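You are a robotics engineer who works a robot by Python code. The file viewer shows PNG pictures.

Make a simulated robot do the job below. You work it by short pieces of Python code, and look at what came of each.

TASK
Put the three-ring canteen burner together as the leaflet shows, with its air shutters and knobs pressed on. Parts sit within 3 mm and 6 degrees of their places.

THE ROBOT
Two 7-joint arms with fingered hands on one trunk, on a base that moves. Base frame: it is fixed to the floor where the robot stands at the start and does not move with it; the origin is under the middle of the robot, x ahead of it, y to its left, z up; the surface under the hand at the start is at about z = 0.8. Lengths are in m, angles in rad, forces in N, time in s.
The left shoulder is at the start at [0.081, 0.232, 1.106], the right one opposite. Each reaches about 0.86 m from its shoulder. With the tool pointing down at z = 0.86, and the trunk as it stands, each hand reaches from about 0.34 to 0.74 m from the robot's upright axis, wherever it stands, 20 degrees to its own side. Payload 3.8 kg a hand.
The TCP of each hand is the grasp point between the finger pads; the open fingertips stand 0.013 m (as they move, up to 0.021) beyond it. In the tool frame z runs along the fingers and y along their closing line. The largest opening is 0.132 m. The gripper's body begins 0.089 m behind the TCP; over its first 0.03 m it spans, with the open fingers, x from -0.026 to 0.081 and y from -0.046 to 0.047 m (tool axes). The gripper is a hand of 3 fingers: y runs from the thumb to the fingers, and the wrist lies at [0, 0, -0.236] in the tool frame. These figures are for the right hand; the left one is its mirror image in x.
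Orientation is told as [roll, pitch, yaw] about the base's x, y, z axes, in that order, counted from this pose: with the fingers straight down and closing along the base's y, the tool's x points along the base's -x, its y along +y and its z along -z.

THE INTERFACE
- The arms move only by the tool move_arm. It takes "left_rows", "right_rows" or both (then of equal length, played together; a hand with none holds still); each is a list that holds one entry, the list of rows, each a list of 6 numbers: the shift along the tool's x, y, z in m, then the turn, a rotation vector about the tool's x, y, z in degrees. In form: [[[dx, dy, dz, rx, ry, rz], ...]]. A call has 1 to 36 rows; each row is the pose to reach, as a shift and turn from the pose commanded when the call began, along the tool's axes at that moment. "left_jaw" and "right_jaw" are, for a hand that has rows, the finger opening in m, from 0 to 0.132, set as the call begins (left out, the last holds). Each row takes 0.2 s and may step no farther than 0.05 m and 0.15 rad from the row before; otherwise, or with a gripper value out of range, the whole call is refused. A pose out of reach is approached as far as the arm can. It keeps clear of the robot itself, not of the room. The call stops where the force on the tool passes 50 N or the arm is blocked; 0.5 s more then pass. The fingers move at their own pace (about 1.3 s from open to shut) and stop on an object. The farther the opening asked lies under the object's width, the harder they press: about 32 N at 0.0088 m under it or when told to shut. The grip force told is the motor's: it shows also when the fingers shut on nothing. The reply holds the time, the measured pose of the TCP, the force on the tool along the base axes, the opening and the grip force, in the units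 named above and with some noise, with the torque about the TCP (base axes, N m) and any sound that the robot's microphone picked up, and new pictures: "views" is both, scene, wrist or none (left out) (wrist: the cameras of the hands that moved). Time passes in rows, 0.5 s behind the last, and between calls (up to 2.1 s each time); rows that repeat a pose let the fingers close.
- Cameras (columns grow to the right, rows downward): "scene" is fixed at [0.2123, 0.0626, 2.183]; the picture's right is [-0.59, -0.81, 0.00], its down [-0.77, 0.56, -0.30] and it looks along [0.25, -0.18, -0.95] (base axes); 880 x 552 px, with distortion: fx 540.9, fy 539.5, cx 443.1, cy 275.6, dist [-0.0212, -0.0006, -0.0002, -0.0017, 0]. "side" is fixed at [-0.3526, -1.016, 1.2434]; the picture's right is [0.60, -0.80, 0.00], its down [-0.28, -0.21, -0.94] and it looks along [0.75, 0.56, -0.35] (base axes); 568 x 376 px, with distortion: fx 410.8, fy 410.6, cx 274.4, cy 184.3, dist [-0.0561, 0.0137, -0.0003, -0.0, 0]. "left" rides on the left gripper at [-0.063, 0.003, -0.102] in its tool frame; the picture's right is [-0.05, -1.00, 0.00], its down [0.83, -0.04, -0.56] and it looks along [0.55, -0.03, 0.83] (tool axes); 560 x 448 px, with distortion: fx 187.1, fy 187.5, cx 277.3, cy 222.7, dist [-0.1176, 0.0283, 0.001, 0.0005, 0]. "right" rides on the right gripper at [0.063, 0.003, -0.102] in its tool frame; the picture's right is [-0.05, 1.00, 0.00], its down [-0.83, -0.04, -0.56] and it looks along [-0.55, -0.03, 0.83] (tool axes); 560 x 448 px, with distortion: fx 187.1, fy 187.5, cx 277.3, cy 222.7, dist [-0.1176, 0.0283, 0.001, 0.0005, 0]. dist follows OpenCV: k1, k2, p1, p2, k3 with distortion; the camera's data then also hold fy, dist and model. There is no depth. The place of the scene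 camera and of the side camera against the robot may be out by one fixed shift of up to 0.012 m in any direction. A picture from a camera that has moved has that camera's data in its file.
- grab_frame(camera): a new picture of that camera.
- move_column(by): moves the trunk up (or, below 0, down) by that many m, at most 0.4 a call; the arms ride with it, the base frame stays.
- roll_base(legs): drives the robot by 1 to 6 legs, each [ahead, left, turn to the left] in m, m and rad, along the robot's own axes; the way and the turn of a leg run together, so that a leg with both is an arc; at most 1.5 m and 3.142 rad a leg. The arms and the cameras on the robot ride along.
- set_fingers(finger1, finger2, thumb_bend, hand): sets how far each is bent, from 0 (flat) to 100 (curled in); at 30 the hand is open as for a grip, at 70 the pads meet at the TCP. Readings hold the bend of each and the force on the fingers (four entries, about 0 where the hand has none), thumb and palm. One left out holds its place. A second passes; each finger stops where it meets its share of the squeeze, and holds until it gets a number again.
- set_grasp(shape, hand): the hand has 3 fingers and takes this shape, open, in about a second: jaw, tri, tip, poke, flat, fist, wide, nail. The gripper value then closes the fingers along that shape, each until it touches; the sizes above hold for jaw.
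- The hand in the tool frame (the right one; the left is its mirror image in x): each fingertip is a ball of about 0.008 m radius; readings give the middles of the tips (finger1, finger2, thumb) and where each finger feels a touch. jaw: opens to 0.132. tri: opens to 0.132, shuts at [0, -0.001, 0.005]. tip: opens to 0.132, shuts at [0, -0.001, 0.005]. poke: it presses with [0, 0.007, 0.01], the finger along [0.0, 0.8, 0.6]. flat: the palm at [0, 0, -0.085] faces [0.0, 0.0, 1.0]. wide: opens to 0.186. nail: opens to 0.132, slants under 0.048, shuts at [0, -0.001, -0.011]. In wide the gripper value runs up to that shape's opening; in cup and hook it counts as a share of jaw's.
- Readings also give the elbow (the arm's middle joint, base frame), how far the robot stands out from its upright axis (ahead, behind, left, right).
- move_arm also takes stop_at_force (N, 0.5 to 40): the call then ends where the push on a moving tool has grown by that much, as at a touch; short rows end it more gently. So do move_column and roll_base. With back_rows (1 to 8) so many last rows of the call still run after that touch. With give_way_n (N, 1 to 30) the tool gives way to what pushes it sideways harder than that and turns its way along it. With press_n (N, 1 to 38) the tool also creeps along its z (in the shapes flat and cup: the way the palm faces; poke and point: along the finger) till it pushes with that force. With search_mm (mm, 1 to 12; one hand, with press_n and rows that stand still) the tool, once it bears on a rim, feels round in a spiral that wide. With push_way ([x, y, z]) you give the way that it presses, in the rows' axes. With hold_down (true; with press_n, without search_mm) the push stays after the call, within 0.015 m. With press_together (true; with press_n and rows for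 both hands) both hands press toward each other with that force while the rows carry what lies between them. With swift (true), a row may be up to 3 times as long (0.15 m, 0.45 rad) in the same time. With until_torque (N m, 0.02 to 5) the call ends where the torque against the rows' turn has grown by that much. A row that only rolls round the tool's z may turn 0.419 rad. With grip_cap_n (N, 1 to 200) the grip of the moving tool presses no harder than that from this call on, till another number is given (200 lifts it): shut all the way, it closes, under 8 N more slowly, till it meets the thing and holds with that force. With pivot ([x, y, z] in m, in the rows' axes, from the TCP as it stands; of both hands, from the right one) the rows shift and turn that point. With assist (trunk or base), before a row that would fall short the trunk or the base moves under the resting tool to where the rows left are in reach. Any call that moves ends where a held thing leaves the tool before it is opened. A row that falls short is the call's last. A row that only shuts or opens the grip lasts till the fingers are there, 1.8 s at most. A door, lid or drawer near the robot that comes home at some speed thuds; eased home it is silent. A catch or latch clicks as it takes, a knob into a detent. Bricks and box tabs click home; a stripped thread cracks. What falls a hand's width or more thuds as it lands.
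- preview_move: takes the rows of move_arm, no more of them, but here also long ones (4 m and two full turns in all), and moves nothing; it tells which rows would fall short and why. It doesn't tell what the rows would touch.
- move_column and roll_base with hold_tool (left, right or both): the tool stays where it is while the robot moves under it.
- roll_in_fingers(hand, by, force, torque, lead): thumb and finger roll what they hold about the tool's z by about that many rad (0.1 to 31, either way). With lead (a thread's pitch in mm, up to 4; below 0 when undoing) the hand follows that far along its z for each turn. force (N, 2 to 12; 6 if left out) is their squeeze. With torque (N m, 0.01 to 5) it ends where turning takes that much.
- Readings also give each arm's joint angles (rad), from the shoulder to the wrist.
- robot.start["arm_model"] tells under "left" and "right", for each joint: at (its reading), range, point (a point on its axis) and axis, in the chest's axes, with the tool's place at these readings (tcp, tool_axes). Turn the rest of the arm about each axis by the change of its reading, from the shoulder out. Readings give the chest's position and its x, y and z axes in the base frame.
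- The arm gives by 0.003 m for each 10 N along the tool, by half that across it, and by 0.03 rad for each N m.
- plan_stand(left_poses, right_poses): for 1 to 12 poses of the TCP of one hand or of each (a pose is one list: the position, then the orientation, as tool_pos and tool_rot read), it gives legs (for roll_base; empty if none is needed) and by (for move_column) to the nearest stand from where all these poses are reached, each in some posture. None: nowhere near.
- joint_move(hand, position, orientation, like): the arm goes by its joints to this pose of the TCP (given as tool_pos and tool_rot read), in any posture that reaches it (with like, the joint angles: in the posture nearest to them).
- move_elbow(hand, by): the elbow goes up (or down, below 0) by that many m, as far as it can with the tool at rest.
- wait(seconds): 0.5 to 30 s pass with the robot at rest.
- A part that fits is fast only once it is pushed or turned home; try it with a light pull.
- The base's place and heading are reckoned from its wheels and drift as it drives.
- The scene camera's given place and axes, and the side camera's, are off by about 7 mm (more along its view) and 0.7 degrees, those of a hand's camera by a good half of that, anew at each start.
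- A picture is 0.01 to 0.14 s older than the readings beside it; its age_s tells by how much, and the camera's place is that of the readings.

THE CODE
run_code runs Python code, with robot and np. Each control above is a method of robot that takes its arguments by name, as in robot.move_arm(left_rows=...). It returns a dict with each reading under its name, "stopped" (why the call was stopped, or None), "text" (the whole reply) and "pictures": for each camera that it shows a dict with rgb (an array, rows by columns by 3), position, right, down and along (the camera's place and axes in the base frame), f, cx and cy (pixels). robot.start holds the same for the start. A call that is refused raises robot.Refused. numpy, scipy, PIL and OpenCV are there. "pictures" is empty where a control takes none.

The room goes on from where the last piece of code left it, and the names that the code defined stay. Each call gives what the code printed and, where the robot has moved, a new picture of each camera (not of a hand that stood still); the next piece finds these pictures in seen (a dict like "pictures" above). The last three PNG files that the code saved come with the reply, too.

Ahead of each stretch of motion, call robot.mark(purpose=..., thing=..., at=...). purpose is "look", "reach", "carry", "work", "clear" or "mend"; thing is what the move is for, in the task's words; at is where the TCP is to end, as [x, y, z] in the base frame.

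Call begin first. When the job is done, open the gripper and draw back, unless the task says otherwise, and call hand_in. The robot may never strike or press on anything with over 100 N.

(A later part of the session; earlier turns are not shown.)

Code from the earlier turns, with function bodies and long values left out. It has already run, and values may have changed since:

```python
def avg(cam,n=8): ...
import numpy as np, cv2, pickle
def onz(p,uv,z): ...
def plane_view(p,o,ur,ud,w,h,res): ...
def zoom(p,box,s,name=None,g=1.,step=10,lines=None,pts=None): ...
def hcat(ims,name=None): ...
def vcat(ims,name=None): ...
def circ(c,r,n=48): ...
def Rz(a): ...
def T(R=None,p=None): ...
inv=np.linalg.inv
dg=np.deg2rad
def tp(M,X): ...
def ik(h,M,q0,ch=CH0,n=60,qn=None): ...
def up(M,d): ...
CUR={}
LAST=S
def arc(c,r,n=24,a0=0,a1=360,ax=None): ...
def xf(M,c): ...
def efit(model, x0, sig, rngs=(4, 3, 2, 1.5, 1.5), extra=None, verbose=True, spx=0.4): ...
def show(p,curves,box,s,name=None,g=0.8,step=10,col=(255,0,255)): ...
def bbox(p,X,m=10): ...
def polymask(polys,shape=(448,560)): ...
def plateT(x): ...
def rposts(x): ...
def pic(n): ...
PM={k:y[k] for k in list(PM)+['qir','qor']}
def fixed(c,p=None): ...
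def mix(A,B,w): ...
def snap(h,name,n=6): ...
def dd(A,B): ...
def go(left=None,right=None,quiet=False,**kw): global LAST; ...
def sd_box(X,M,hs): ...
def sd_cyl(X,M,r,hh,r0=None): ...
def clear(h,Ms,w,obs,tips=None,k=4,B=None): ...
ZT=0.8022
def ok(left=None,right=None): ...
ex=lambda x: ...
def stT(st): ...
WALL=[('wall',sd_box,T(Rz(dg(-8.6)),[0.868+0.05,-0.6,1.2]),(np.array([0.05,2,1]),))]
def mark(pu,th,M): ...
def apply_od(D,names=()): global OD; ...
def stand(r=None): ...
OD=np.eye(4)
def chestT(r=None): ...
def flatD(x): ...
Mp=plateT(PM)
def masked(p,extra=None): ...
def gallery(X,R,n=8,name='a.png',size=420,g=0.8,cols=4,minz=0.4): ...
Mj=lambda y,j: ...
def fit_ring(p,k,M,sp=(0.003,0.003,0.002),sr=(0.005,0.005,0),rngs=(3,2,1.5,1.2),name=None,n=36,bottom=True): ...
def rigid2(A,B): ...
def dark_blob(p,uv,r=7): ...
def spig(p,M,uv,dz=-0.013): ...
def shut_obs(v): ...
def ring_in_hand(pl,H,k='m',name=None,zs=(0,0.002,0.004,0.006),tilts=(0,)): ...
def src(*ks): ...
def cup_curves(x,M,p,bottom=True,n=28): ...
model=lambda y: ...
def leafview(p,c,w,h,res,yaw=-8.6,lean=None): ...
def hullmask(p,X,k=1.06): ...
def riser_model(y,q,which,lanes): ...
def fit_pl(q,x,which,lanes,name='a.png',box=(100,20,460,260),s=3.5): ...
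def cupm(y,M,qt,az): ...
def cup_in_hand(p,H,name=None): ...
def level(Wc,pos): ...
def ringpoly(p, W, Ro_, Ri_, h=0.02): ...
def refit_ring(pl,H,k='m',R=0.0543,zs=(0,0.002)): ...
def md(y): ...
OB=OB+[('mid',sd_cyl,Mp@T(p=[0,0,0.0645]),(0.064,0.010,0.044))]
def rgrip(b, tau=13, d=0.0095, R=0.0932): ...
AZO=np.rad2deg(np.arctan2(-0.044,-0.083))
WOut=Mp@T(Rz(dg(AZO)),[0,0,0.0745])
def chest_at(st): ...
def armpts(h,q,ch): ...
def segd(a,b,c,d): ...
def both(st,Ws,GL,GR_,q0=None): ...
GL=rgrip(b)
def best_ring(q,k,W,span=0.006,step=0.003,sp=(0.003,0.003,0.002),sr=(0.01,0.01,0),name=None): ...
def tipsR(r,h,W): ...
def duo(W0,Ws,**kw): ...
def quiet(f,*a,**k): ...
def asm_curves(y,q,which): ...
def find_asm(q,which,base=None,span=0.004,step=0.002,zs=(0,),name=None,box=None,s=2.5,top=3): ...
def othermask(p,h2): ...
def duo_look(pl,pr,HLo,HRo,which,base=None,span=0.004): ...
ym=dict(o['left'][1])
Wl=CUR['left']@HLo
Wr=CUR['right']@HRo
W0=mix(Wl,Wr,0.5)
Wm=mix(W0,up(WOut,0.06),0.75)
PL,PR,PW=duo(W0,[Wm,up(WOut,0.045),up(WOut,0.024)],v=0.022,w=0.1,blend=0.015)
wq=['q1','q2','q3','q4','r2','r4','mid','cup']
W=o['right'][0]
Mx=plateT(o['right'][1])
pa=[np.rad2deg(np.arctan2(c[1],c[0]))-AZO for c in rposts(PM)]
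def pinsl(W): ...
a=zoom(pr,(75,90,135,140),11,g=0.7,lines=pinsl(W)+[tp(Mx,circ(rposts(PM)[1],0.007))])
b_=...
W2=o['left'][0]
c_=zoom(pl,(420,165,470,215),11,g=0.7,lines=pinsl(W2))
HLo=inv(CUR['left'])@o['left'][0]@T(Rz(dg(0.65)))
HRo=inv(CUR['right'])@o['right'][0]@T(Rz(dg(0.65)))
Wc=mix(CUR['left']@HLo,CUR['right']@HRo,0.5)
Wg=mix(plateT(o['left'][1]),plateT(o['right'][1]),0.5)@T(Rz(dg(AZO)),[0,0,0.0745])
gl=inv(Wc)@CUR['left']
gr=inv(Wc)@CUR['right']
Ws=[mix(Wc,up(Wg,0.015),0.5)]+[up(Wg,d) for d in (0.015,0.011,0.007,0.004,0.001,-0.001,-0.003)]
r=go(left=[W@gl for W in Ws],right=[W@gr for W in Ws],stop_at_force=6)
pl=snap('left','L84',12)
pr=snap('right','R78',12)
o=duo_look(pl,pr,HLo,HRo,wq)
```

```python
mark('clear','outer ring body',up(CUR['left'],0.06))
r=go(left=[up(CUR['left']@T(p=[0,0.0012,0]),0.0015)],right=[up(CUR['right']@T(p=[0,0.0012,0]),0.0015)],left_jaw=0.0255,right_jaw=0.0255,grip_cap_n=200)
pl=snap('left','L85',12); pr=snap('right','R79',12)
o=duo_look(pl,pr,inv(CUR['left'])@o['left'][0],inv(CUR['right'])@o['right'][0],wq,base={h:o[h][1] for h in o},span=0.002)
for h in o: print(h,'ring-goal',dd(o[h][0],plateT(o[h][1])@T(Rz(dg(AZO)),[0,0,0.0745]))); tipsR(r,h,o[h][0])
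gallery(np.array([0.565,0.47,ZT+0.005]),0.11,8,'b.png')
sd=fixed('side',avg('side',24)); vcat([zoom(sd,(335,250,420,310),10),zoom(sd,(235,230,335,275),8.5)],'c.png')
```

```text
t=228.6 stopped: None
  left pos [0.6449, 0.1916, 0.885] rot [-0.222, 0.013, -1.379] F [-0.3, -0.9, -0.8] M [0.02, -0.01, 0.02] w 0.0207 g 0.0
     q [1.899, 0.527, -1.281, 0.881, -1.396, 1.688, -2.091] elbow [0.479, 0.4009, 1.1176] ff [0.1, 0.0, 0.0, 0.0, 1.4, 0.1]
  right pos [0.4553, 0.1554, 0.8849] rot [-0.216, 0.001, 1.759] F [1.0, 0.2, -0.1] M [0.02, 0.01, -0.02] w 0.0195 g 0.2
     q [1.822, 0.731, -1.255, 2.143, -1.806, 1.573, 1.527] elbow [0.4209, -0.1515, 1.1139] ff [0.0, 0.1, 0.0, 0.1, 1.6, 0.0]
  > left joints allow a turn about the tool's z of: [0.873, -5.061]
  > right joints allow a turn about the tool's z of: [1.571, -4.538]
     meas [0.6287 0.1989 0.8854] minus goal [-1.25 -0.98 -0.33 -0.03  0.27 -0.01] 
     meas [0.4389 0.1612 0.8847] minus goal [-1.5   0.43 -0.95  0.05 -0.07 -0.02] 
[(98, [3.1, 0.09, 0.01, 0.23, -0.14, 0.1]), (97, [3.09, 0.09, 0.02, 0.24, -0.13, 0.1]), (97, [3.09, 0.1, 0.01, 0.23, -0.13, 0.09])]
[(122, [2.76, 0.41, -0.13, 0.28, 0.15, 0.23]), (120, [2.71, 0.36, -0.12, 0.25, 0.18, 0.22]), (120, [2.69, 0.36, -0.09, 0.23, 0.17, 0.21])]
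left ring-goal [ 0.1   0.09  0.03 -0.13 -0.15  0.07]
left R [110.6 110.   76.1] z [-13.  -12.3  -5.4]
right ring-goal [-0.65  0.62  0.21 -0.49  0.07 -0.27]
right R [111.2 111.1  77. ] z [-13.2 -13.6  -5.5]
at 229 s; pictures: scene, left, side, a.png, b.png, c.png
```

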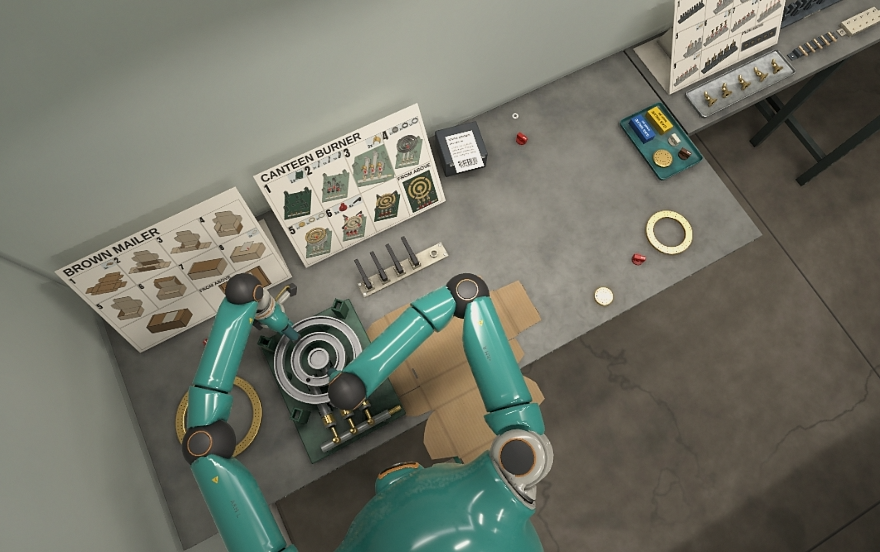

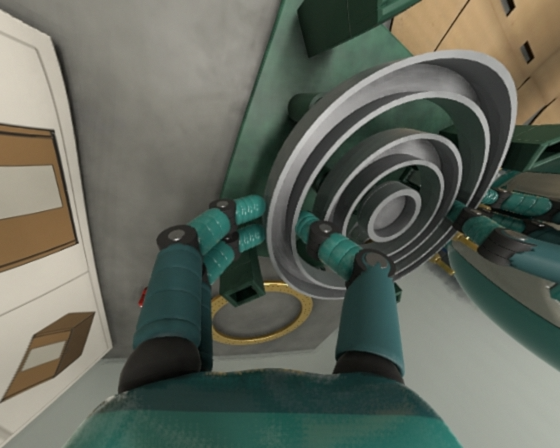

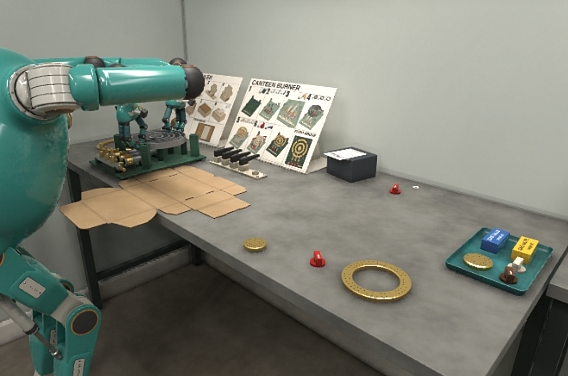

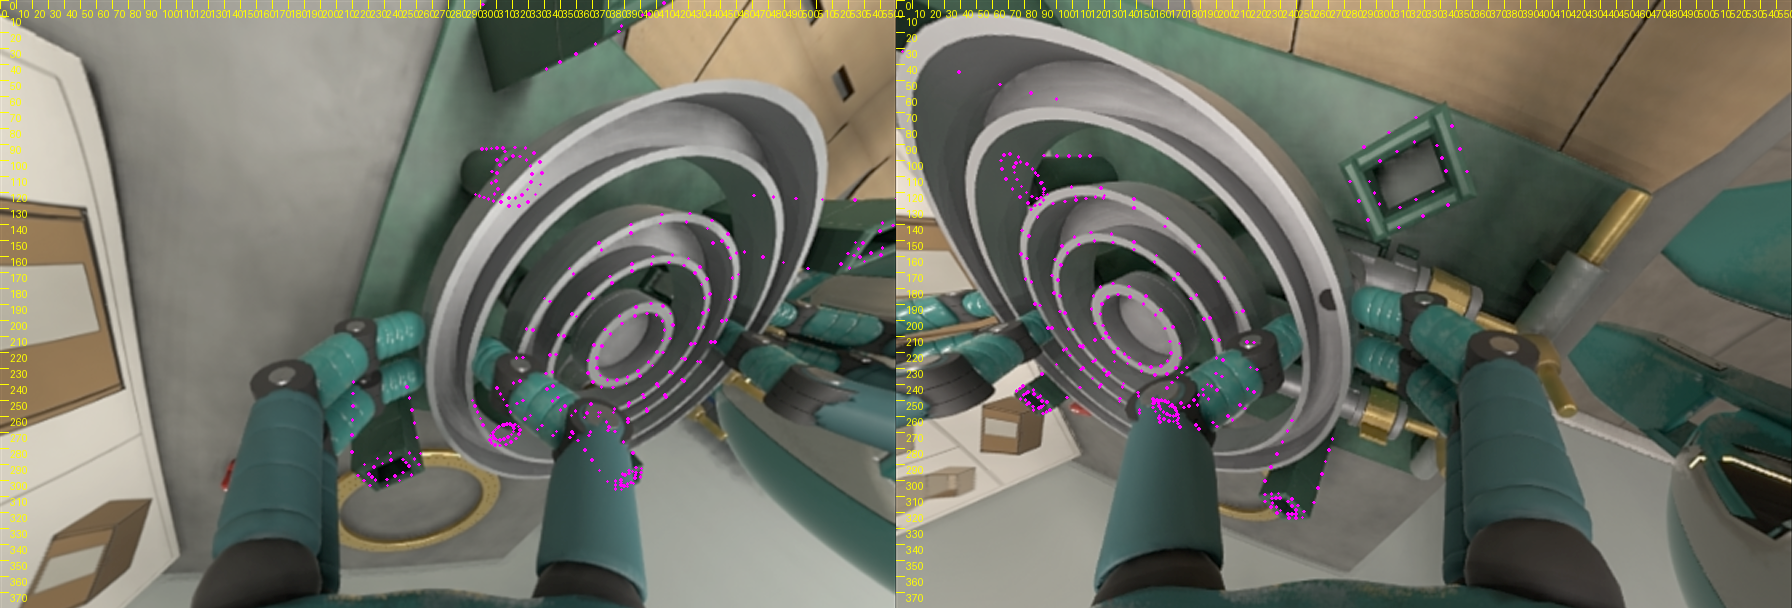

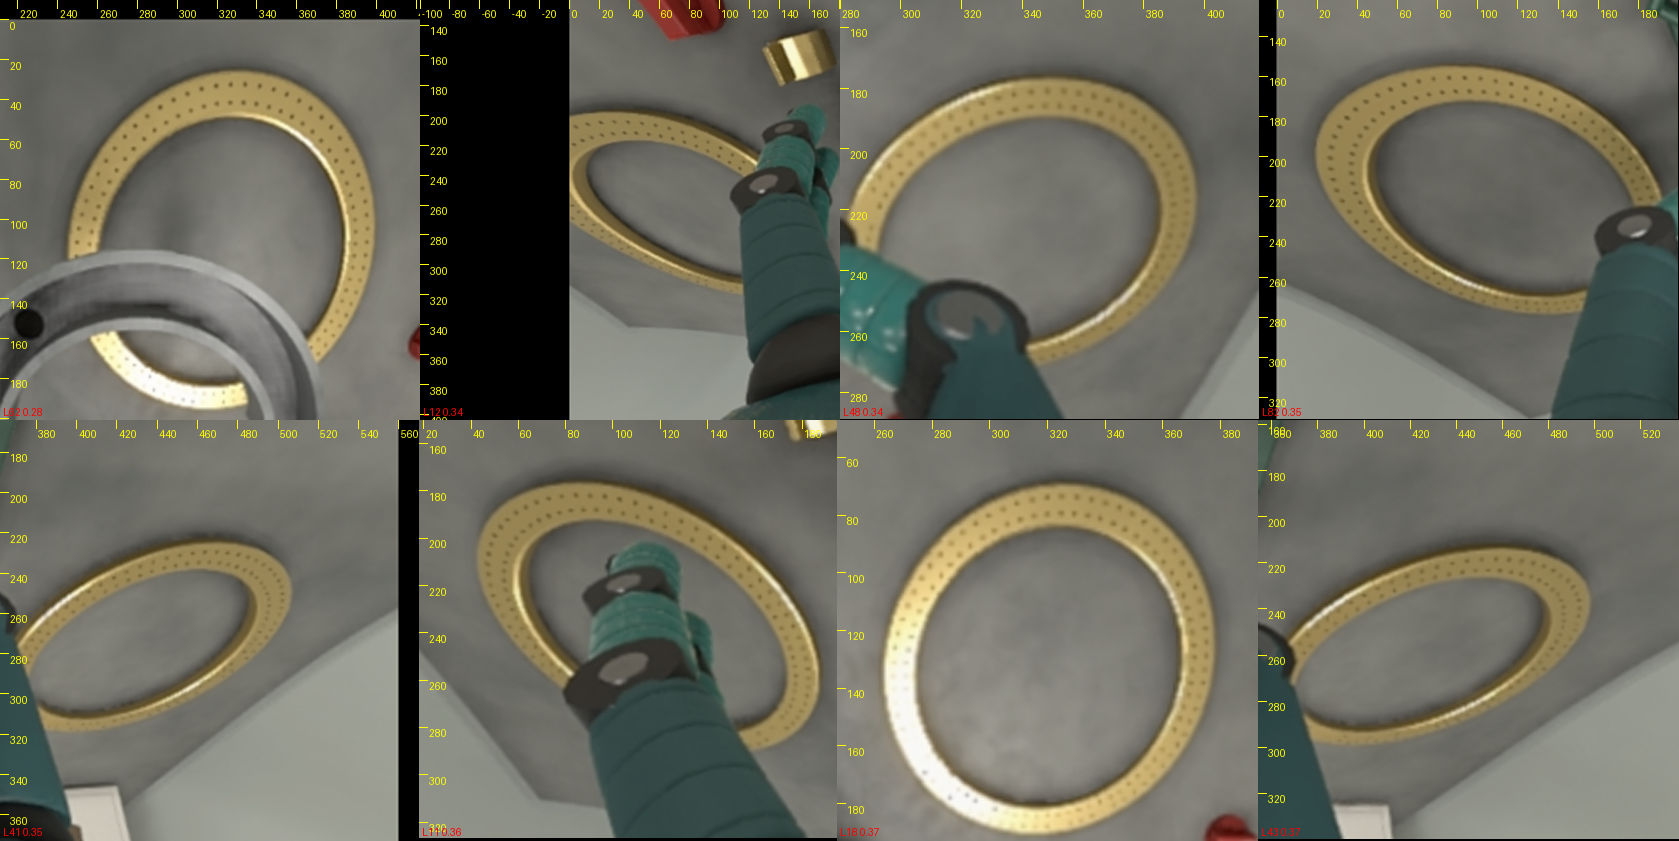

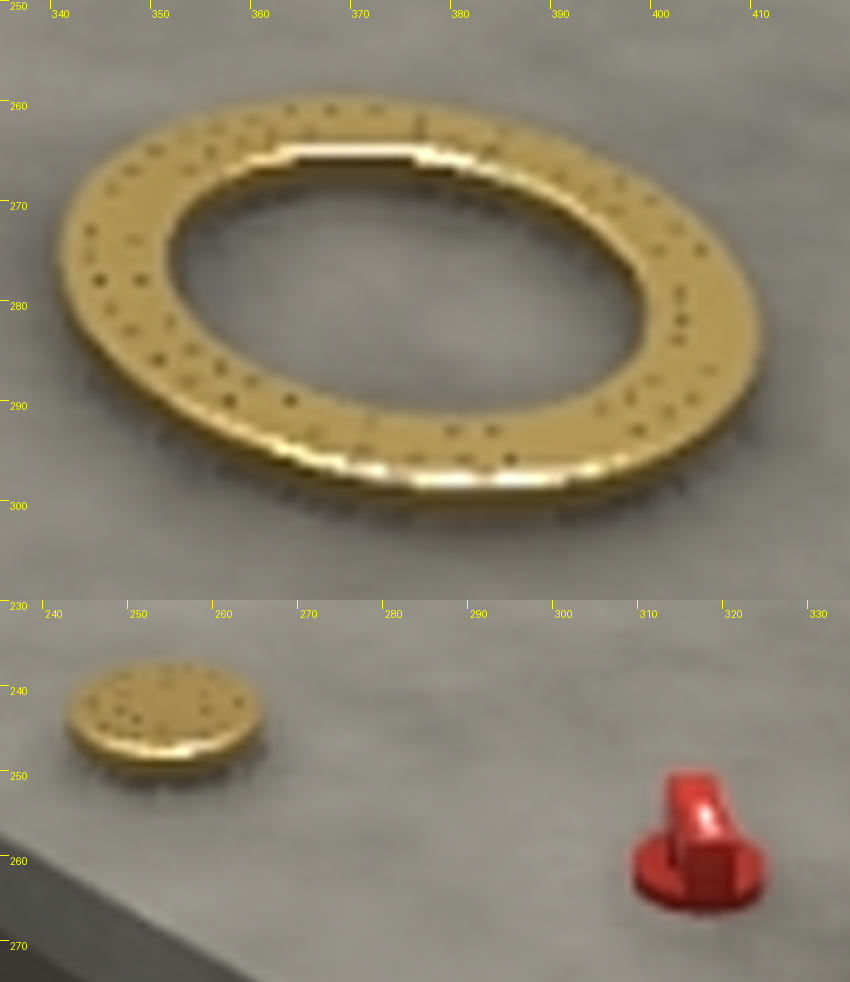

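```python
ps=fixed('scene',avg('scene',24))
def cap_curves(y,M,p,n=40,inner=True):
    Ro_,Ri_,t=y['Ro'],y['Ri'],y['t']; cam=tp(inv(M),p['position']); az=p.get('az',np.rad2deg(np.arctan2(cam[1],cam[0]))); rho=p.get('rho',np.hypot(*cam[:2])); o=[]
    # silhouettes: far outer top edge, near outer bottom edge, near inner top edge, far inner bottom edge
    if rho>Ro_:
        hw=np.rad2deg(np.arccos(Ro_/rho))
        o+=[arc([0,0,0],Ro_,int(n*(180-hw)/180)+1,az+hw,az+360-hw),arc([0,0,-t],Ro_,int(n*hw/180)+1,az-hw,az+hw)]
    else: o+=[arc([0,0,0],Ro_,n)]
    if inner:
        if rho>Ri_:
            hw=np.rad2deg(np.arccos(Ri_/rho)); o+=[arc([0,0,0],Ri_,int(n*hw/180)+1,az-hw,az+hw),arc([0,0,-t],Ri_,int(n*(180-hw)/180)+1,az+hw,az+360-hw)]
        else: o+=[arc([0,0,-t],Ri_,n)]
    return [('k',p,xf(M,c),0) for c in o]
def camaz(p,c):
    d=p['position']-np.asarray(c); return dict(p,az=np.rad2deg(np.arctan2(d[1],d[0])),rho=np.hypot(*d[:2]))
# keep the count of points fixed
def cap_curves(y,M,p,n=40,inner=True):
    Ro_,Ri_,t=y['Ro'],y['Ri'],y['t']; R0o,R0i=p['R0']; az=p['az']; rho=p['rho']; o=[]
    if rho>R0o:
        hw=np.rad2deg(np.arccos(R0o/rho)); o+=[arc([0,0,0],Ro_,int(n*(180-hw)/180)+1,az+hw,az+360-hw),arc([0,0,-t],Ro_,int(n*hw/180)+1,az-hw,az+hw)]
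    else: o+=[arc([0,0,0],Ro_,n)]
    if inner:
        if rho>R0i:
            hw=np.rad2deg(np.arccos(R0i/rho)); o+=[arc([0,0,0],Ri_,int(n*hw/180)+1,az-hw,az+hw),arc([0,0,-t],Ri_,int(n*(180-hw)/180)+1,az+hw,az+360-hw)]
        else: o+=[arc([0,0,-t],Ri_,n)]
    return [('k',p,xf(M,c),0) for c in o]
def capcam(p,c,R0): return dict(camaz(p,c),R0=R0)
c0=[0.28,-0.772,ZT+0.01]; A=capcam(ps,c0,(0.064,0.044)); B_=capcam(sd,c0,(0.064,0.044))
md=lambda y:sum([cap_curves(y,T(p=[y['x'],y['y'],y['z']]),q) for q in (A,B_)],[])
y=efit(md,dict(Ro=0.064,Ri=0.044,t=0.006,x=c0[0],y=c0[1],z=c0[2]),dict(Ro=0.002,Ri=0.002,t=0.003,x=0.004,y=0.004,z=0.004),rngs=(3,2,1.5,1.2)); print(y['z']-ZT); CM=dict(y)
a=show(B_,[c for _,q,c,_ in md(y) if q is B_],(335,250,420,310),8); b_=show(A,[c for _,q,c,_ in md(y) if q is A],(640,205,700,262),8)
c0=[0.565,0.47,ZT+0.01]; Q=[capcam(masked(pic(n)),c0,(0.104,0.084)) for n in ('L62','L82','L41','L11','L18')]
x0=dict(Ro=0.104,Ri=0.084,t=0.006,z=ZT+0.01); sig=dict(Ro=0.002,Ri=0.002,t=0.003,z=0.003)
for i in range(5): x0['x%d'%i]=c0[0]; x0['y%d'%i]=c0[1]; sig['x%d'%i]=0.005; sig['y%d'%i]=0.005
Q[0]['mask']=Q[0]['mask']|polymask([[(180,200),(220,135),(280,112),(340,128),(380,180),(380,290),(180,290)]])
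md=lambda y:sum([cap_curves(y,T(p=[y['x%d'%i],y['y%d'%i],y['z']]),q) for i,q in enumerate(Q)],[])
y=efit(md,x0,sig,rngs=(6,4,3,2,1.5,1.2)); print(y['z']-ZT); CK=dict(y)
ims=[]
for q in Q[1:4]:
    cs=[c for _,qq,c,_ in md(y) if qq is q]; bb=bbox(q,np.vstack([c[0] for c in cs]),6); ims.append(show(q,cs,bb,560/(bb[2]-bb[0])))
vcat([hcat([a,b_]),hcat(ims)],'a.png')
```

```text
Ro=0.0632(0.0003) Ri=0.0448(0.0003) t=0.0022(0.0007) x=0.2776(0.0003) y=-0.7704(0.0002) z=0.8101(0.0004)
  n 164 median px 0.18 in 0.7px 0.99
0.007926673824619646
Ro=0.1014(0.0005) Ri=0.0882(0.0004) t=0.0060(0.0005) z=0.8063(0.0012) x0=0.5744(0.0004) y0=0.4633(0.0003) x1=0.5734(0.0004) y1=0.4636(0.0010) x2=0.5652(0.0014) y2=0.4679(0.0016) x3=0.5698(0.0010) y3=0.4680(0.0013) x4=0.5652(0.0005) y4=0.4711(0.0004)
  n 213 median px 0.35 in 0.7px 0.8
0.00413689838037179
at 229 s; pictures: a.png
```

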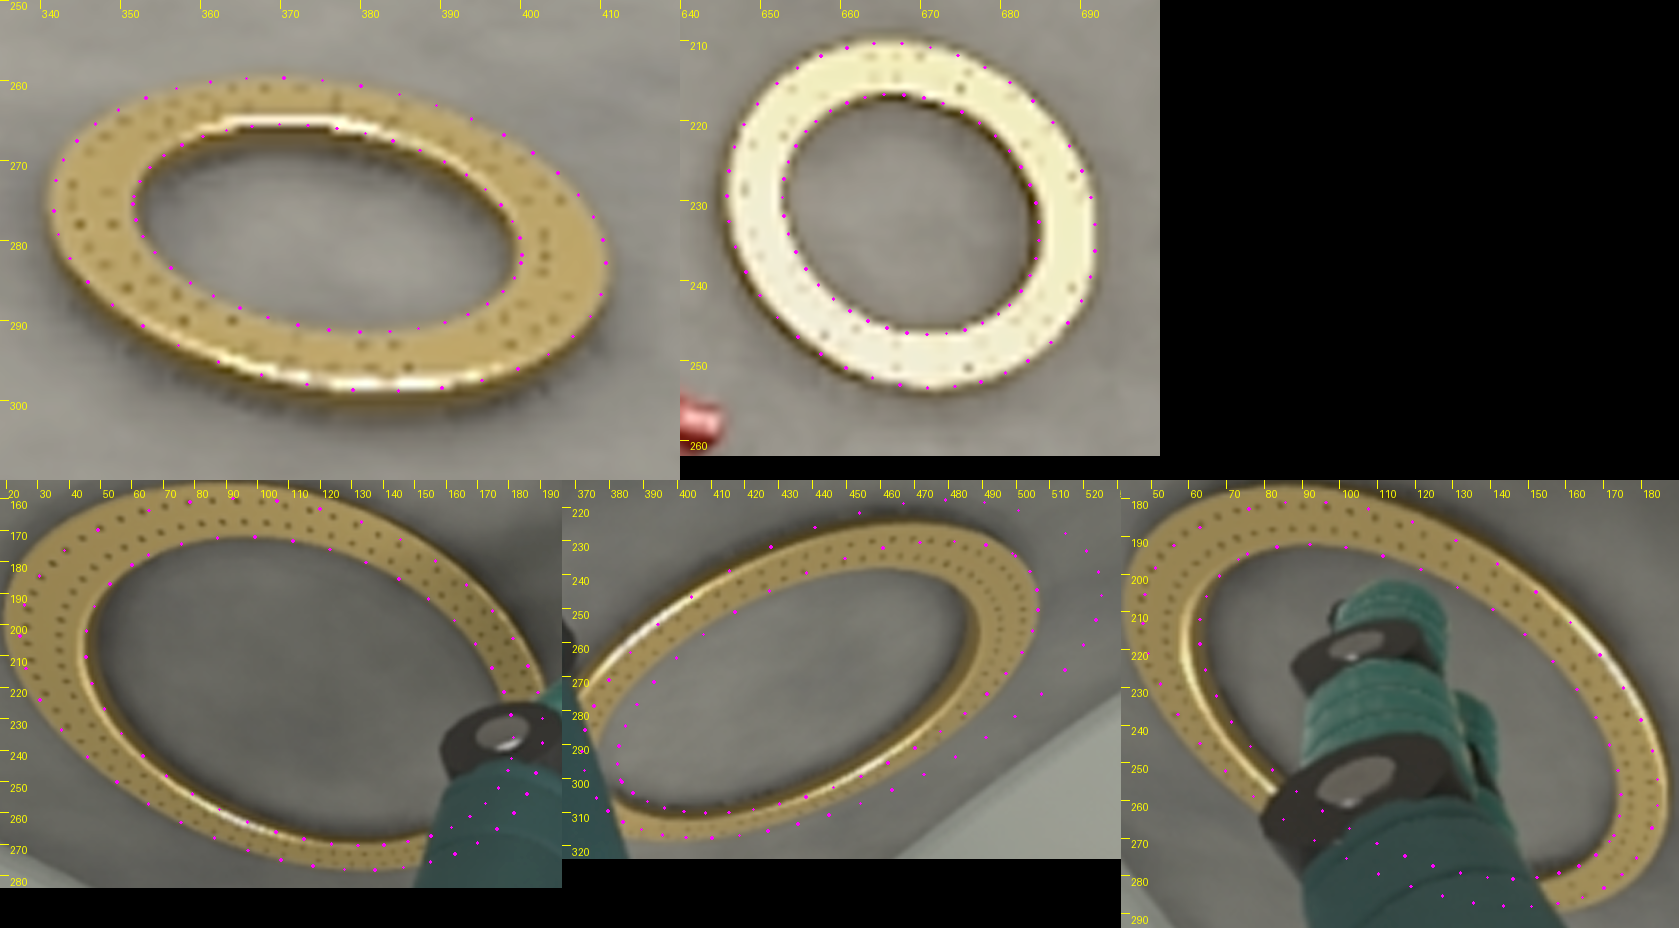

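```python
def chroma(p,kind='brass'):
    a=p['rgb'].astype(np.float32)
    c=(a[...,0]+a[...,1]-2*a[...,2])/(a.sum(2)+30) if kind=='brass' else (a[...,0]-a[...,1])/(a.sum(2)+30)*1.2
    g=np.clip(c/0.33,0,1); g=(0.3+0.7*g)**2*255
    q=dict(p); q['rgb']=np.repeat(g[...,None],3,2).astype(np.float32); return q
def showc(p,*a,**k): return show(dict(p,rgb=np.uint8(p['rgb'])),*a,**k)
def capcentre(p,c0,z,R,span=0.15):
    # centre from the brass pixels on the plane
    res=0.001; n=int(2*span/res); im=plane_view(chroma(p),[c0[0],c0[1],z],[0,-1,0],[-1,0,0],n,n,res)[...,0]
    m=(np.sqrt(np.clip(im,0,255)/255)-0.3)/0.7; yy,xx=np.mgrid[-130:131,-130:131]*res; rr_=np.hypot(xx,yy); K=((rr_<R[0])&(rr_>R[1])).astype(np.float32)
    s=cv2.filter2D(np.float32(np.clip(m,0,1)),-1,K,borderType=cv2.BORDER_CONSTANT); i,j=np.unravel_index(s.argmax(),s.shape)
    return np.array([c0[0]-(i-n/2)*res,c0[1]-(j-n/2)*res,z])
names=('L82','L83','L41','L11','L18','R64')
Q=[]; x0=dict(Ro=0.104,Ri=0.084,t=0.006,z=ZT+0.01); sig=dict(Ro=0.002,Ri=0.002,t=0.003,z=0.002)
for i,n in enumerate(names):
    c=capcentre(pic(n),[0.565,0.47],ZT+0.008,(0.104,0.084)); print(n,c); Q.append(capcam(chroma(masked(pic(n))),c,(0.104,0.084)))
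    x0['x%d'%i]=c[0]; x0['y%d'%i]=c[1]; sig['x%d'%i]=0.004; sig['y%d'%i]=0.004
md=lambda y:sum([cap_curves(y,T(p=[y['x%d'%i],y['y%d'%i],y['z']]),q) for i,q in enumerate(Q)],[])
y=efit(md,x0,sig,rngs=(4,3,2,1.5,1.2)); print(y['z']-ZT); CK=dict(y)
ims=[]
for q,n in zip(Q,names):
    cs=[c for _,qq,c,_ in md(y) if qq is q]; bb=bbox(q,np.vstack([c[0] for c in cs]),6); ims.append(show(pic(n),cs,bb,560/(bb[2]-bb[0])))
c0=[0.278,-0.771,ZT+0.01]; A=capcam(chroma(ps),c0,(0.064,0.044)); B_=capcam(chroma(sd),c0,(0.064,0.044))
md=lambda y:sum([cap_curves(y,T(p=[y['x'],y['y'],y['z']]),q) for q in (B_,)],[])
y=efit(md,dict(Ro=0.064,Ri=0.044,t=0.006,x=c0[0],y=c0[1],z=c0[2]),dict(Ro=0.002,Ri=0.002,t=0.003,x=0.004,y=0.004,z=0.001),rngs=(3,2,1.5,1.2)); CM=dict(y)
ims.append(show(sd,[c for _,q,c,_ in md(y)],(335,250,420,310),6.5)); ims.append(showc(B_,[],(335,250,420,310),6.5))
vcat([hcat(ims[:3]),hcat(ims[3:6]),hcat(ims[6:])],'a.png')
```

```text
L82 [0.577  0.455  0.8102]
L83 [0.578  0.454  0.8102]
L41 [0.564  0.438  0.8102]
L11 [0.579  0.459  0.8102]
L18 [0.574  0.459  0.8102]
R64 [0.576  0.452  0.8102]
Ro=0.1042(0.0004) Ri=0.0820(0.0003) t=0.0056(0.0004) z=0.8114(0.0008) x0=0.5768(0.0003) y0=0.4562(0.0008) x1=0.5790(0.0007) y1=0.4539(0.0014) x2=0.5624(0.0012) y2=0.4352(0.0013) x3=0.5774(0.0007) y3=0.4612(0.0009) x4=0.5740(0.0003) y4=0.4579(0.0003) x5=0.5767(0.0004) y5=0.4554(0.0012)
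  n 354 median px 0.27 in 0.7px 0.86
0.00920623667372189
Ro=0.0643(0.0004) Ri=0.0422(0.0005) t=0.0053(0.0008) x=0.2735(0.0015) y=-0.7715(0.0006) z=0.8117(0.0009)
  n 82 median px 0.18 in 0.7px 0.95
at 229 s; pictures: a.png
```

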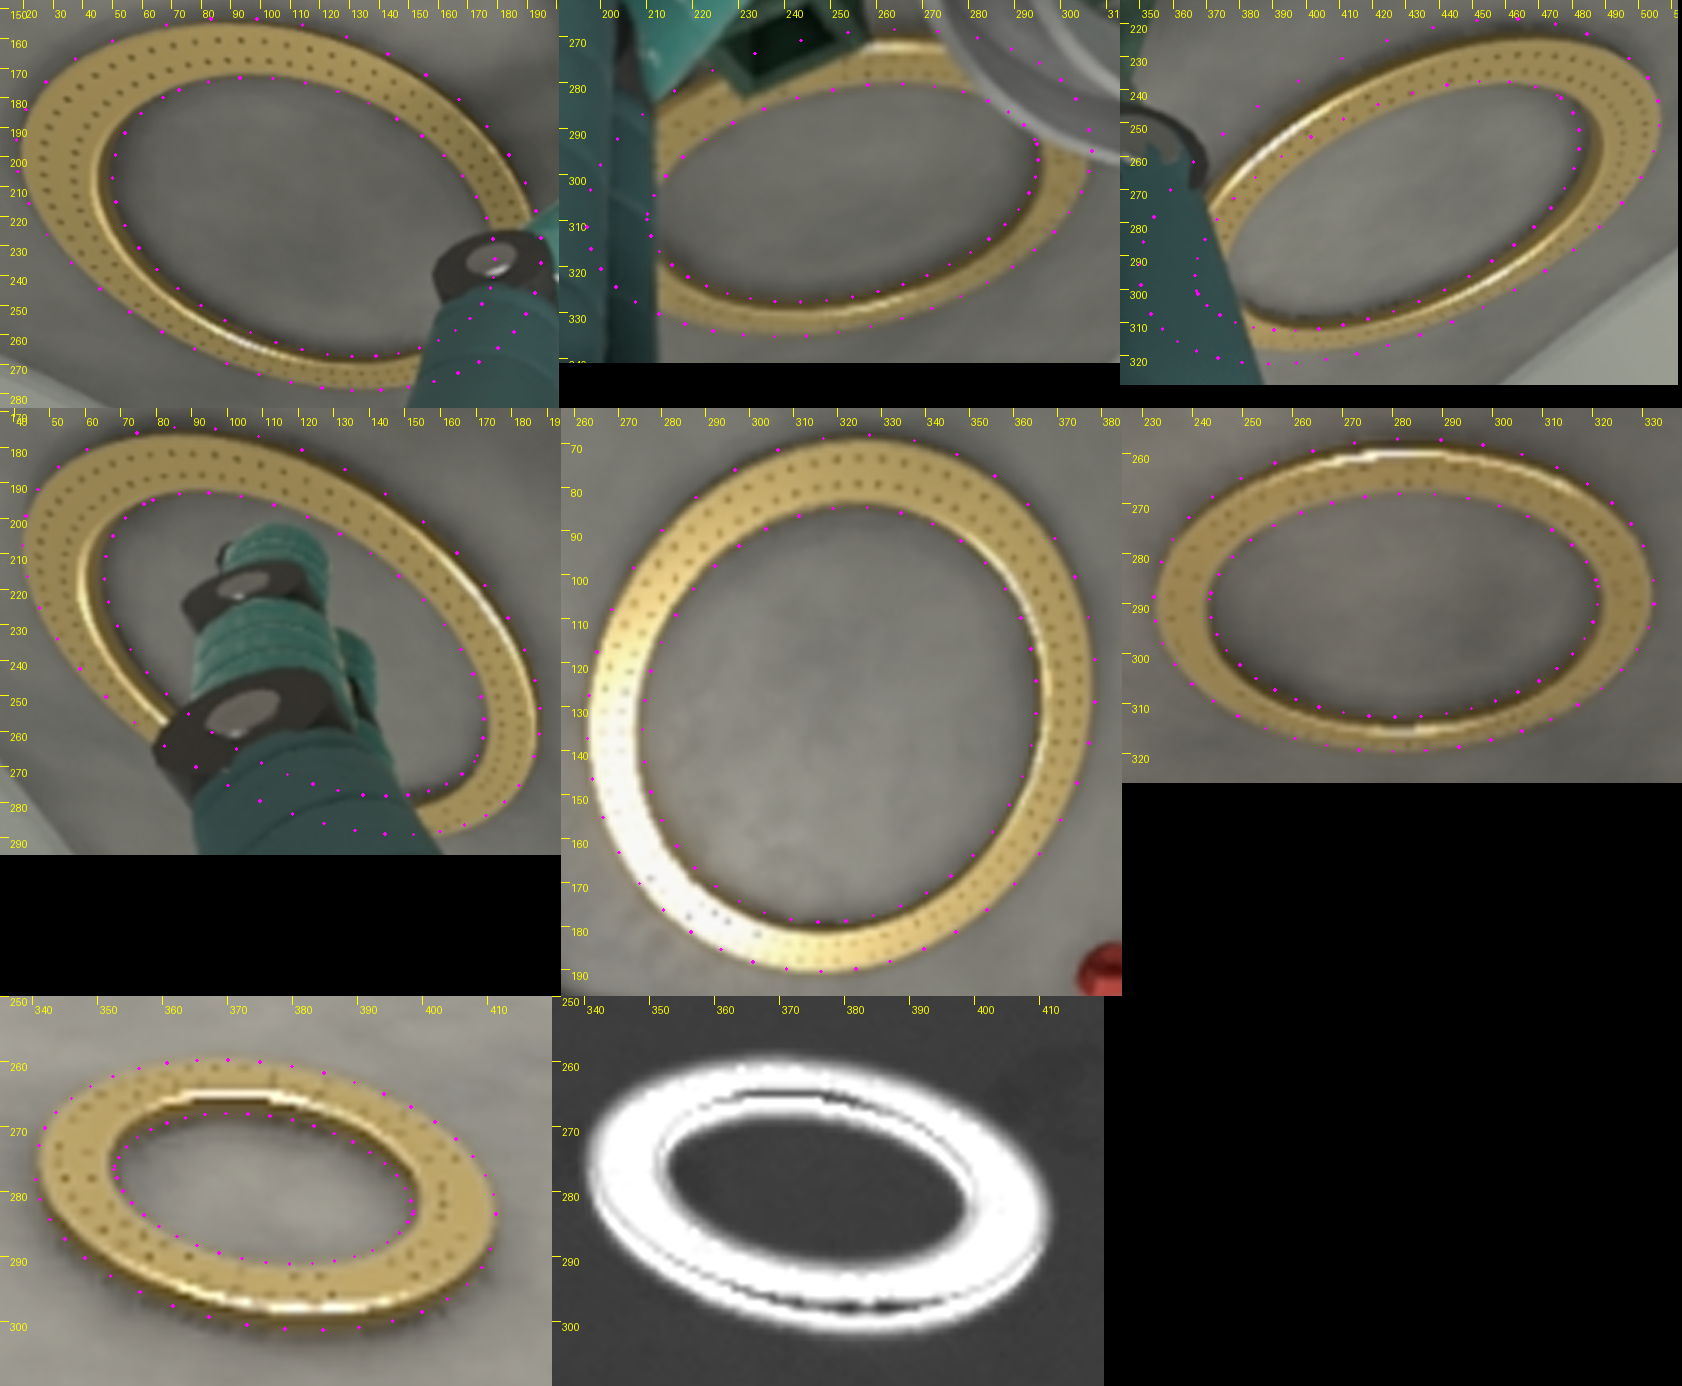

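```python
OB=OB+[('out',sd_cyl,Mp@T(p=[0,0,0.0645]),(0.104,0.010,0.084))]
print(WALL)
for uv in ((112,378),(140,447),(180,546)): print(onz(ps,uv,ZT))
def wall_d(X): return min(f(np.array([X]),M,*a)[0] for nm,f,M,a in WALL)
WK0=T(p=[0.577,0.455,ZT+0.010]); WK1=T(p=tp(Mp,[0,0,0.0745+0.006]))
def kgrip(b,tau=0,d=0.001,R=0.0932): return rgrip(b,tau,d,R)
def both2(st,Ws,GL,GR_):
    ch=chest_at(st); ql=np.array(LAST['left_joint angles']); qr=np.array(LAST['right_joint angles']); out=[]
    for W in Ws:
        for k in range(2): ql,el,_=ik('left',W@GL,ql,ch,n=100); qr,er,_=ik('right',W@GR_,qr,ch,n=100)
        a=armpts('left',ql,ch); b=armpts('right',qr,ch)
        ax=(a[2]-a[0])/np.linalg.norm(a[2]-a[0]); c=a[0]+ax*((a[1]-a[0])@ax); n=np.cross([0,0,1],ax); n/=np.linalg.norm(n); eh=c+n*np.linalg.norm(a[1]-c)
        out.append('err %d %d arms %.2f elb %.2f %.2f wall %.3f'%(el*1e3,er*1e3,segd(a[1],a[2],b[1],b[2]),ql[3],qr[3],wall_d(eh)-0.055))
    return out
s0=stand(); print(s0)
for hd in (s0[2],2,6,10):
    for bb in (30,45,60):
        print(round(hd),bb,both2((s0[0],s0[1],hd),[WK0@T(Rz(dg(bb-60))),up(WK0,0.11)@T(Rz(dg(bb-60))),WK1],kgrip(60),kgrip(240)))
```

```text
[('wall', <function sd_box at 0x7fc38d7fe840>, array([[ 0.9888,  0.1495,  0.    ,  0.918 ],
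       [-0.1495,  0.9888, -0.    , -0.6   ],
       [-0.    ,  0.    ,  1.    ,  1.2   ],
       [ 0.    ,  0.    ,  0.    ,  1.    ]]), (array([0.05, 2.  , 1.  ]),))]
[0.818  0.6314 0.8022]
[0.6274 0.6517 0.8022]
[0.3762 0.6798 0.8022]
[ 0.0427  0.1948 -4.3986]
-4 30 ['err 0 0 arms 0.15 elb 1.29 0.66 wall 0.603', 'err 0 0 arms 0.15 elb 1.31 0.70 wall 0.603', 'err 0 0 arms 0.19 elb 1.62 1.89 wall 0.533']
-4 45 ['err 0 0 arms 0.17 elb 1.36 0.71 wall 0.621', 'err 0 0 arms 0.17 elb 1.37 0.75 wall 0.621', 'err 0 0 arms 0.19 elb 1.62 1.89 wall 0.533']
-4 60 ['err 0 0 arms 0.19 elb 1.45 0.67 wall 0.641', 'err 0 0 arms 0.19 elb 1.46 0.72 wall 0.642', 'err 0 0 arms 0.19 elb 1.62 1.89 wall 0.533']
2 30 ['err 0 0 arms 0.15 elb 1.13 0.91 wall 0.608', 'err 0 0 arms 0.15 elb 1.15 0.94 wall 0.608', 'err 0 0 arms 0.19 elb 1.48 2.00 wall 0.551']
2 45 ['err 0 0 arms 0.17 elb 1.21 0.95 wall 0.625', 'err 0 0 arms 0.17 elb 1.23 0.98 wall 0.625', 'err 0 0 arms 0.19 elb 1.48 2.00 wall 0.551']
2 60 ['err 0 0 arms 0.18 elb 1.31 0.93 wall 0.645', 'err 0 0 arms 0.18 elb 1.33 0.96 wall 0.645', 'err 0 0 arms 0.19 elb 1.48 2.00 wall 0.551']
6 30 ['err 0 0 arms 0.14 elb 1.01 1.04 wall 0.610', 'err 0 0 arms 0.14 elb 1.03 1.06 wall 0.611', 'err 0 0 arms 0.19 elb 1.38 2.07 wall 0.563']
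6 45 ['err 0 0 arms 0.17 elb 1.10 1.08 wall 0.627', 'err 0 0 arms 0.17 elb 1.12 1.10 wall 0.628', 'err 0 0 arms 0.19 elb 1.38 2.07 wall 0.563']
6 60 ['err 0 0 arms 0.18 elb 1.21 1.06 wall 0.647', 'err 0 0 arms 0.18 elb 1.23 1.08 wall 0.648', 'err 0 0 arms 0.19 elb 1.38 2.07 wall 0.563']
10 30 ['err 0 0 arms 0.13 elb 0.87 1.15 wall 0.613', 'err 0 0 arms 0.13 elb 0.89 1.17 wall 0.614', 'err 0 0 arms 0.19 elb 1.28 2.14 wall 0.575']
10 45 ['err 0 0 arms 0.16 elb 0.97 1.19 wall 0.630', 'err 0 0 arms 0.16 elb 1.00 1.21 wall 0.631', 'err 0 0 arms 0.19 elb 1.28 2.14 wall 0.575']
10 60 ['err 0 0 arms 0.18 elb 1.10 1.17 wall 0.650', 'err 0 0 arms 0.18 elb 1.12 1.20 wall 0.650', 'err 0 0 arms 0.19 elb 1.28 2.14 wall 0.575']
at 229 s; pictures: none, as the robot has not moved
```

```python
LW=T(Rz(np.arctan(-0.11)),[0.6274,0.6517,1.2])@T(p=[0,0.05,0]); LWALL=[('lwall',sd_box,LW,(np.array([2,0.05,1.]),))]
def wall_d(X): return min(f(np.array([X]),M,*a)[0] for nm,f,M,a in LWALL)
ch=chestT(); print(armpts('left',np.array(LAST['left_joint angles']),ch)[:3],armpts('right',np.array(LAST['right_joint angles']),ch)[:3], tp(OD,LAST['left_elbow']))
for st in ((s0[0],s0[1],6),(s0[0],s0[1],12),(s0[0],s0[1],18),(0.03,0.16,10),(0.04,0.15,15),(0.05,0.17,15)):
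    for bb in (30,45,60):
        print(np.round(st,3),bb,both2(st,[WK0@T(Rz(dg(bb-60))),WK1],kgrip(60),kgrip(240)))
zoom(ps,(60,300,300,552),4,'a.png',g=0.8,step=20)
```

```text
(array([0.137 , 0.4228, 1.1205]), array([0.4603, 0.4076, 1.1165]), array([0.6818, 0.2067, 1.1144])) (array([ 0.1004, -0.0462,  1.119 ]), array([ 0.4071, -0.1496,  1.112 ]), array([0.3902, 0.149 , 1.1149])) [0.4607 0.4068 1.1176]
[0.043 0.195 6.   ] 30 ['err 0 0 arms 0.14 elb 1.01 1.04 wall 0.030', 'err 0 0 arms 0.19 elb 1.38 2.07 wall 0.112']
[0.043 0.195 6.   ] 45 ['err 0 0 arms 0.17 elb 1.10 1.08 wall 0.009', 'err 0 0 arms 0.19 elb 1.38 2.07 wall 0.112']
[0.043 0.195 6.   ] 60 ['err 0 0 arms 0.18 elb 1.21 1.06 wall -0.011', 'err 0 0 arms 0.19 elb 1.38 2.07 wall 0.112']
[ 0.043  0.195 12.   ] 30 ['err 0 0 arms 0.13 elb 0.78 1.20 wall 0.063', 'err 0 0 arms 0.19 elb 1.23 2.17 wall 0.131']
[ 0.043  0.195 12.   ] 45 ['err 0 0 arms 0.16 elb 0.90 1.24 wall 0.036', 'err 0 0 arms 0.19 elb 1.23 2.17 wall 0.131']
[ 0.043  0.195 12.   ] 60 ['err 0 0 arms 0.18 elb 1.04 1.23 wall 0.011', 'err 0 0 arms 0.19 elb 1.23 2.17 wall 0.131']
[ 0.043  0.195 18.   ] 30 ['err 0 0 arms 0.09 elb 0.32 1.35 wall 0.132', 'err 0 0 arms 0.19 elb 1.06 2.26 wall 0.154']
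[ 0.043  0.195 18.   ] 45 ['err 0 0 arms 0.14 elb 0.61 1.39 wall 0.079', 'err 0 0 arms 0.19 elb 1.06 2.27 wall 0.154']
[ 0.043  0.195 18.   ] 60 ['err 0 0 arms 0.18 elb 0.82 1.38 wall 0.043', 'err 0 0 arms 0.19 elb 1.06 2.27 wall 0.154']
[ 0.03  0.16 10.  ] 30 ['err 0 0 arms 0.11 elb 0.67 0.86 wall 0.097', 'err 0 0 arms 0.19 elb 1.27 2.04 wall 0.140']
[ 0.03  0.16 10.  ] 45 ['err 0 0 arms 0.15 elb 0.80 0.92 wall 0.069', 'err 0 0 arms 0.19 elb 1.27 2.04 wall 0.140']
[ 0.03  0.16 10.  ] 60 ['err 0 0 arms 0.18 elb 0.95 0.91 wall 0.043', 'err 0 0 arms 0.19 elb 1.27 2.04 wall 0.140']
[ 0.04  0.15 15.  ] 30 ['err 0 0 arms 0.09 elb 0.45 1.02 wall 0.134', 'err 0 0 arms 0.19 elb 1.22 2.14 wall 0.152']
[ 0.04  0.15 15.  ] 45 ['err 0 0 arms 0.14 elb 0.65 1.07 wall 0.096', 'err 0 0 arms 0.19 elb 1.22 2.14 wall 0.152']
[ 0.04  0.15 15.  ] 60 ['err 0 0 arms 0.17 elb 0.83 1.07 wall 0.065', 'err 0 0 arms 0.19 elb 1.21 2.14 wall 0.152']
[ 0.05  0.17 15.  ] 30 ['err 0 0 arms 0.11 elb 0.68 1.18 wall 0.090', 'err 0 0 arms 0.19 elb 1.24 2.21 wall 0.139']
[ 0.05  0.17 15.  ] 45 ['err 0 0 arms 0.15 elb 0.81 1.22 wall 0.062', 'err 0 0 arms 0.19 elb 1.24 2.21 wall 0.139']
[ 0.05  0.17 15.  ] 60 ['err 0 0 arms 0.18 elb 0.96 1.22 wall 0.035', 'err 0 0 arms 0.19 elb 1.24 2.21 wall 0.139']
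at 229 s; pictures: a.png
```

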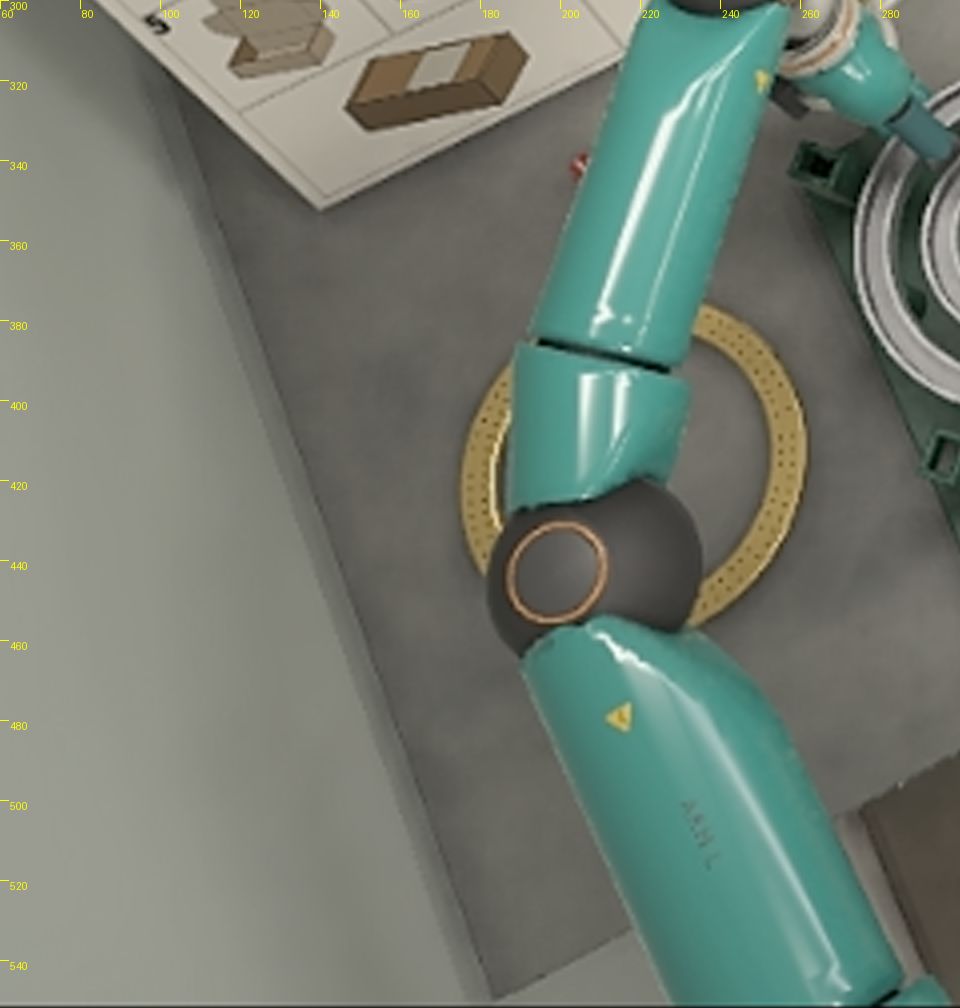

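```python
c=tp(stT(stand()),[-0.06,0,0.8])
zoom(sd,(0,100,160,300),5,'a.png',g=0.8,step=20,lines=[circ(c,0.10),circ(c,0.13),circ(c,0.16)],pts=[[0.09,0.04,0.803],[0.14,0.045,0.803],[0.06,-0.12,0.803],[0.2,0.1,0.803]])
```

```text
at 229 s; pictures: a.png
```

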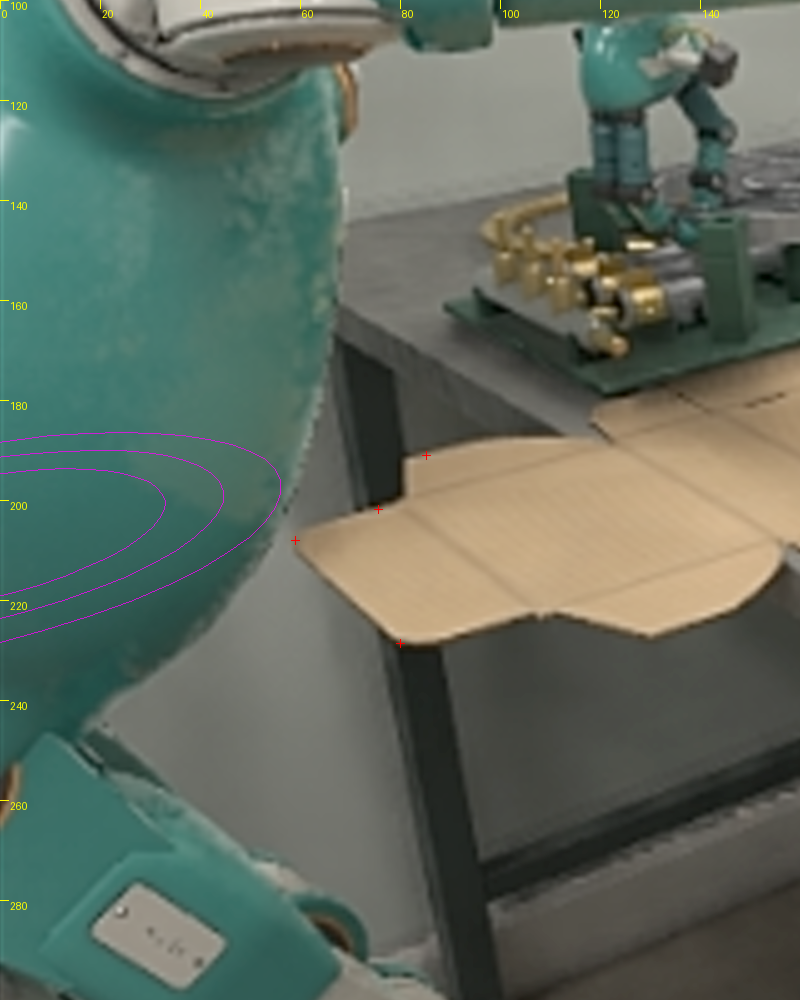

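```python
FLAP=np.array([[0.09,0.04],[0.075,-0.04],[0.06,-0.12],[0.14,0.045],[0.145,0.05],[0.19,0.1]])
def flap_d(st):
    X=tp(inv(stT(st)),np.c_[FLAP,np.zeros(len(FLAP))])[:,:2]-[-0.06,0]; s=np.hypot(X[:,0]/0.155,X[:,1]/0.19); return round(float(((1-1/s)*np.linalg.norm(X,axis=1)).min()),3)
print('now',flap_d(s0),'A',flap_d((-0.024,0.091,-3)),'pass',flap_d((-0.04,-0.1,2)))
for st in ((0.02,0.205,12),(0.0,0.2,8),(0.0,0.19,8),(-0.01,0.18,8),(-0.015,0.17,10),(-0.01,0.195,3)):
    for bb in (45,55):
        print(np.round(st,3),flap_d(st),bb,both2(st,[WK0@T(Rz(dg(bb-60))),WK1],kgrip(60),kgrip(240)))
```

```text
now 0.018 A 0.026 pass 0.005
[ 0.02   0.205 12.   ] 0.019 45 ['err 0 0 arms 0.15 elb 0.67 1.19 wall 0.066', 'err 0 0 arms 0.19 elb 1.06 2.10 wall 0.150']
[ 0.02   0.205 12.   ] 0.019 55 ['err 0 0 arms 0.17 elb 0.80 1.18 wall 0.042', 'err 0 0 arms 0.19 elb 1.06 2.10 wall 0.150']
[0.  0.2 8. ] 0.038 45 ['err 0 0 arms 0.14 elb 0.62 0.94 wall 0.078', 'err 0 0 arms 0.19 elb 1.05 1.95 wall 0.154']
[0.  0.2 8. ] 0.038 55 ['err 0 0 arms 0.17 elb 0.76 0.92 wall 0.053', 'err 0 0 arms 0.19 elb 1.05 1.95 wall 0.154']
[0.   0.19 8.  ] 0.032 45 ['err 0 0 arms 0.14 elb 0.60 0.87 wall 0.086', 'err 0 0 arms 0.19 elb 1.08 1.93 wall 0.155']
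[0.   0.19 8.  ] 0.032 55 ['err 0 0 arms 0.17 elb 0.74 0.86 wall 0.060', 'err 0 0 arms 0.19 elb 1.08 1.94 wall 0.155']
[-0.01  0.18  8.  ] 0.035 45 ['err 0 0 arms 0.12 elb 0.33 0.72 wall 0.131', 'err 0 0 arms 0.19 elb 1.02 1.88 wall 0.167']
[-0.01  0.18  8.  ] 0.035 55 ['err 0 0 arms 0.16 elb 0.58 0.70 wall 0.089', 'err 0 0 arms 0.19 elb 1.02 1.88 wall 0.167']
[-0.015  0.17  10.   ] 0.033 45 ['err 12 0 arms 0.12 elb 0.36 0.69 wall 0.134', 'err 0 0 arms 0.19 elb 0.94 1.88 wall 0.184']
[-0.015  0.17  10.   ] 0.033 55 ['err 2 0 arms 0.13 elb 0.19 0.67 wall 0.152', 'err 32 0 arms 0.17 elb 0.05 1.88 wall 0.278']
[-0.01   0.195  3.   ] 0.05 45 ['err 0 0 arms 0.15 elb 0.74 0.59 wall 0.063', 'err 0 0 arms 0.19 elb 1.15 1.81 wall 0.144']
[-0.01   0.195  3.   ] 0.05 55 ['err 0 0 arms 0.17 elb 0.86 0.56 wall 0.043', 'err 0 0 arms 0.19 elb 1.15 1.81 wall 0.145']
at 229 s; pictures: none, as the robot has not moved
```

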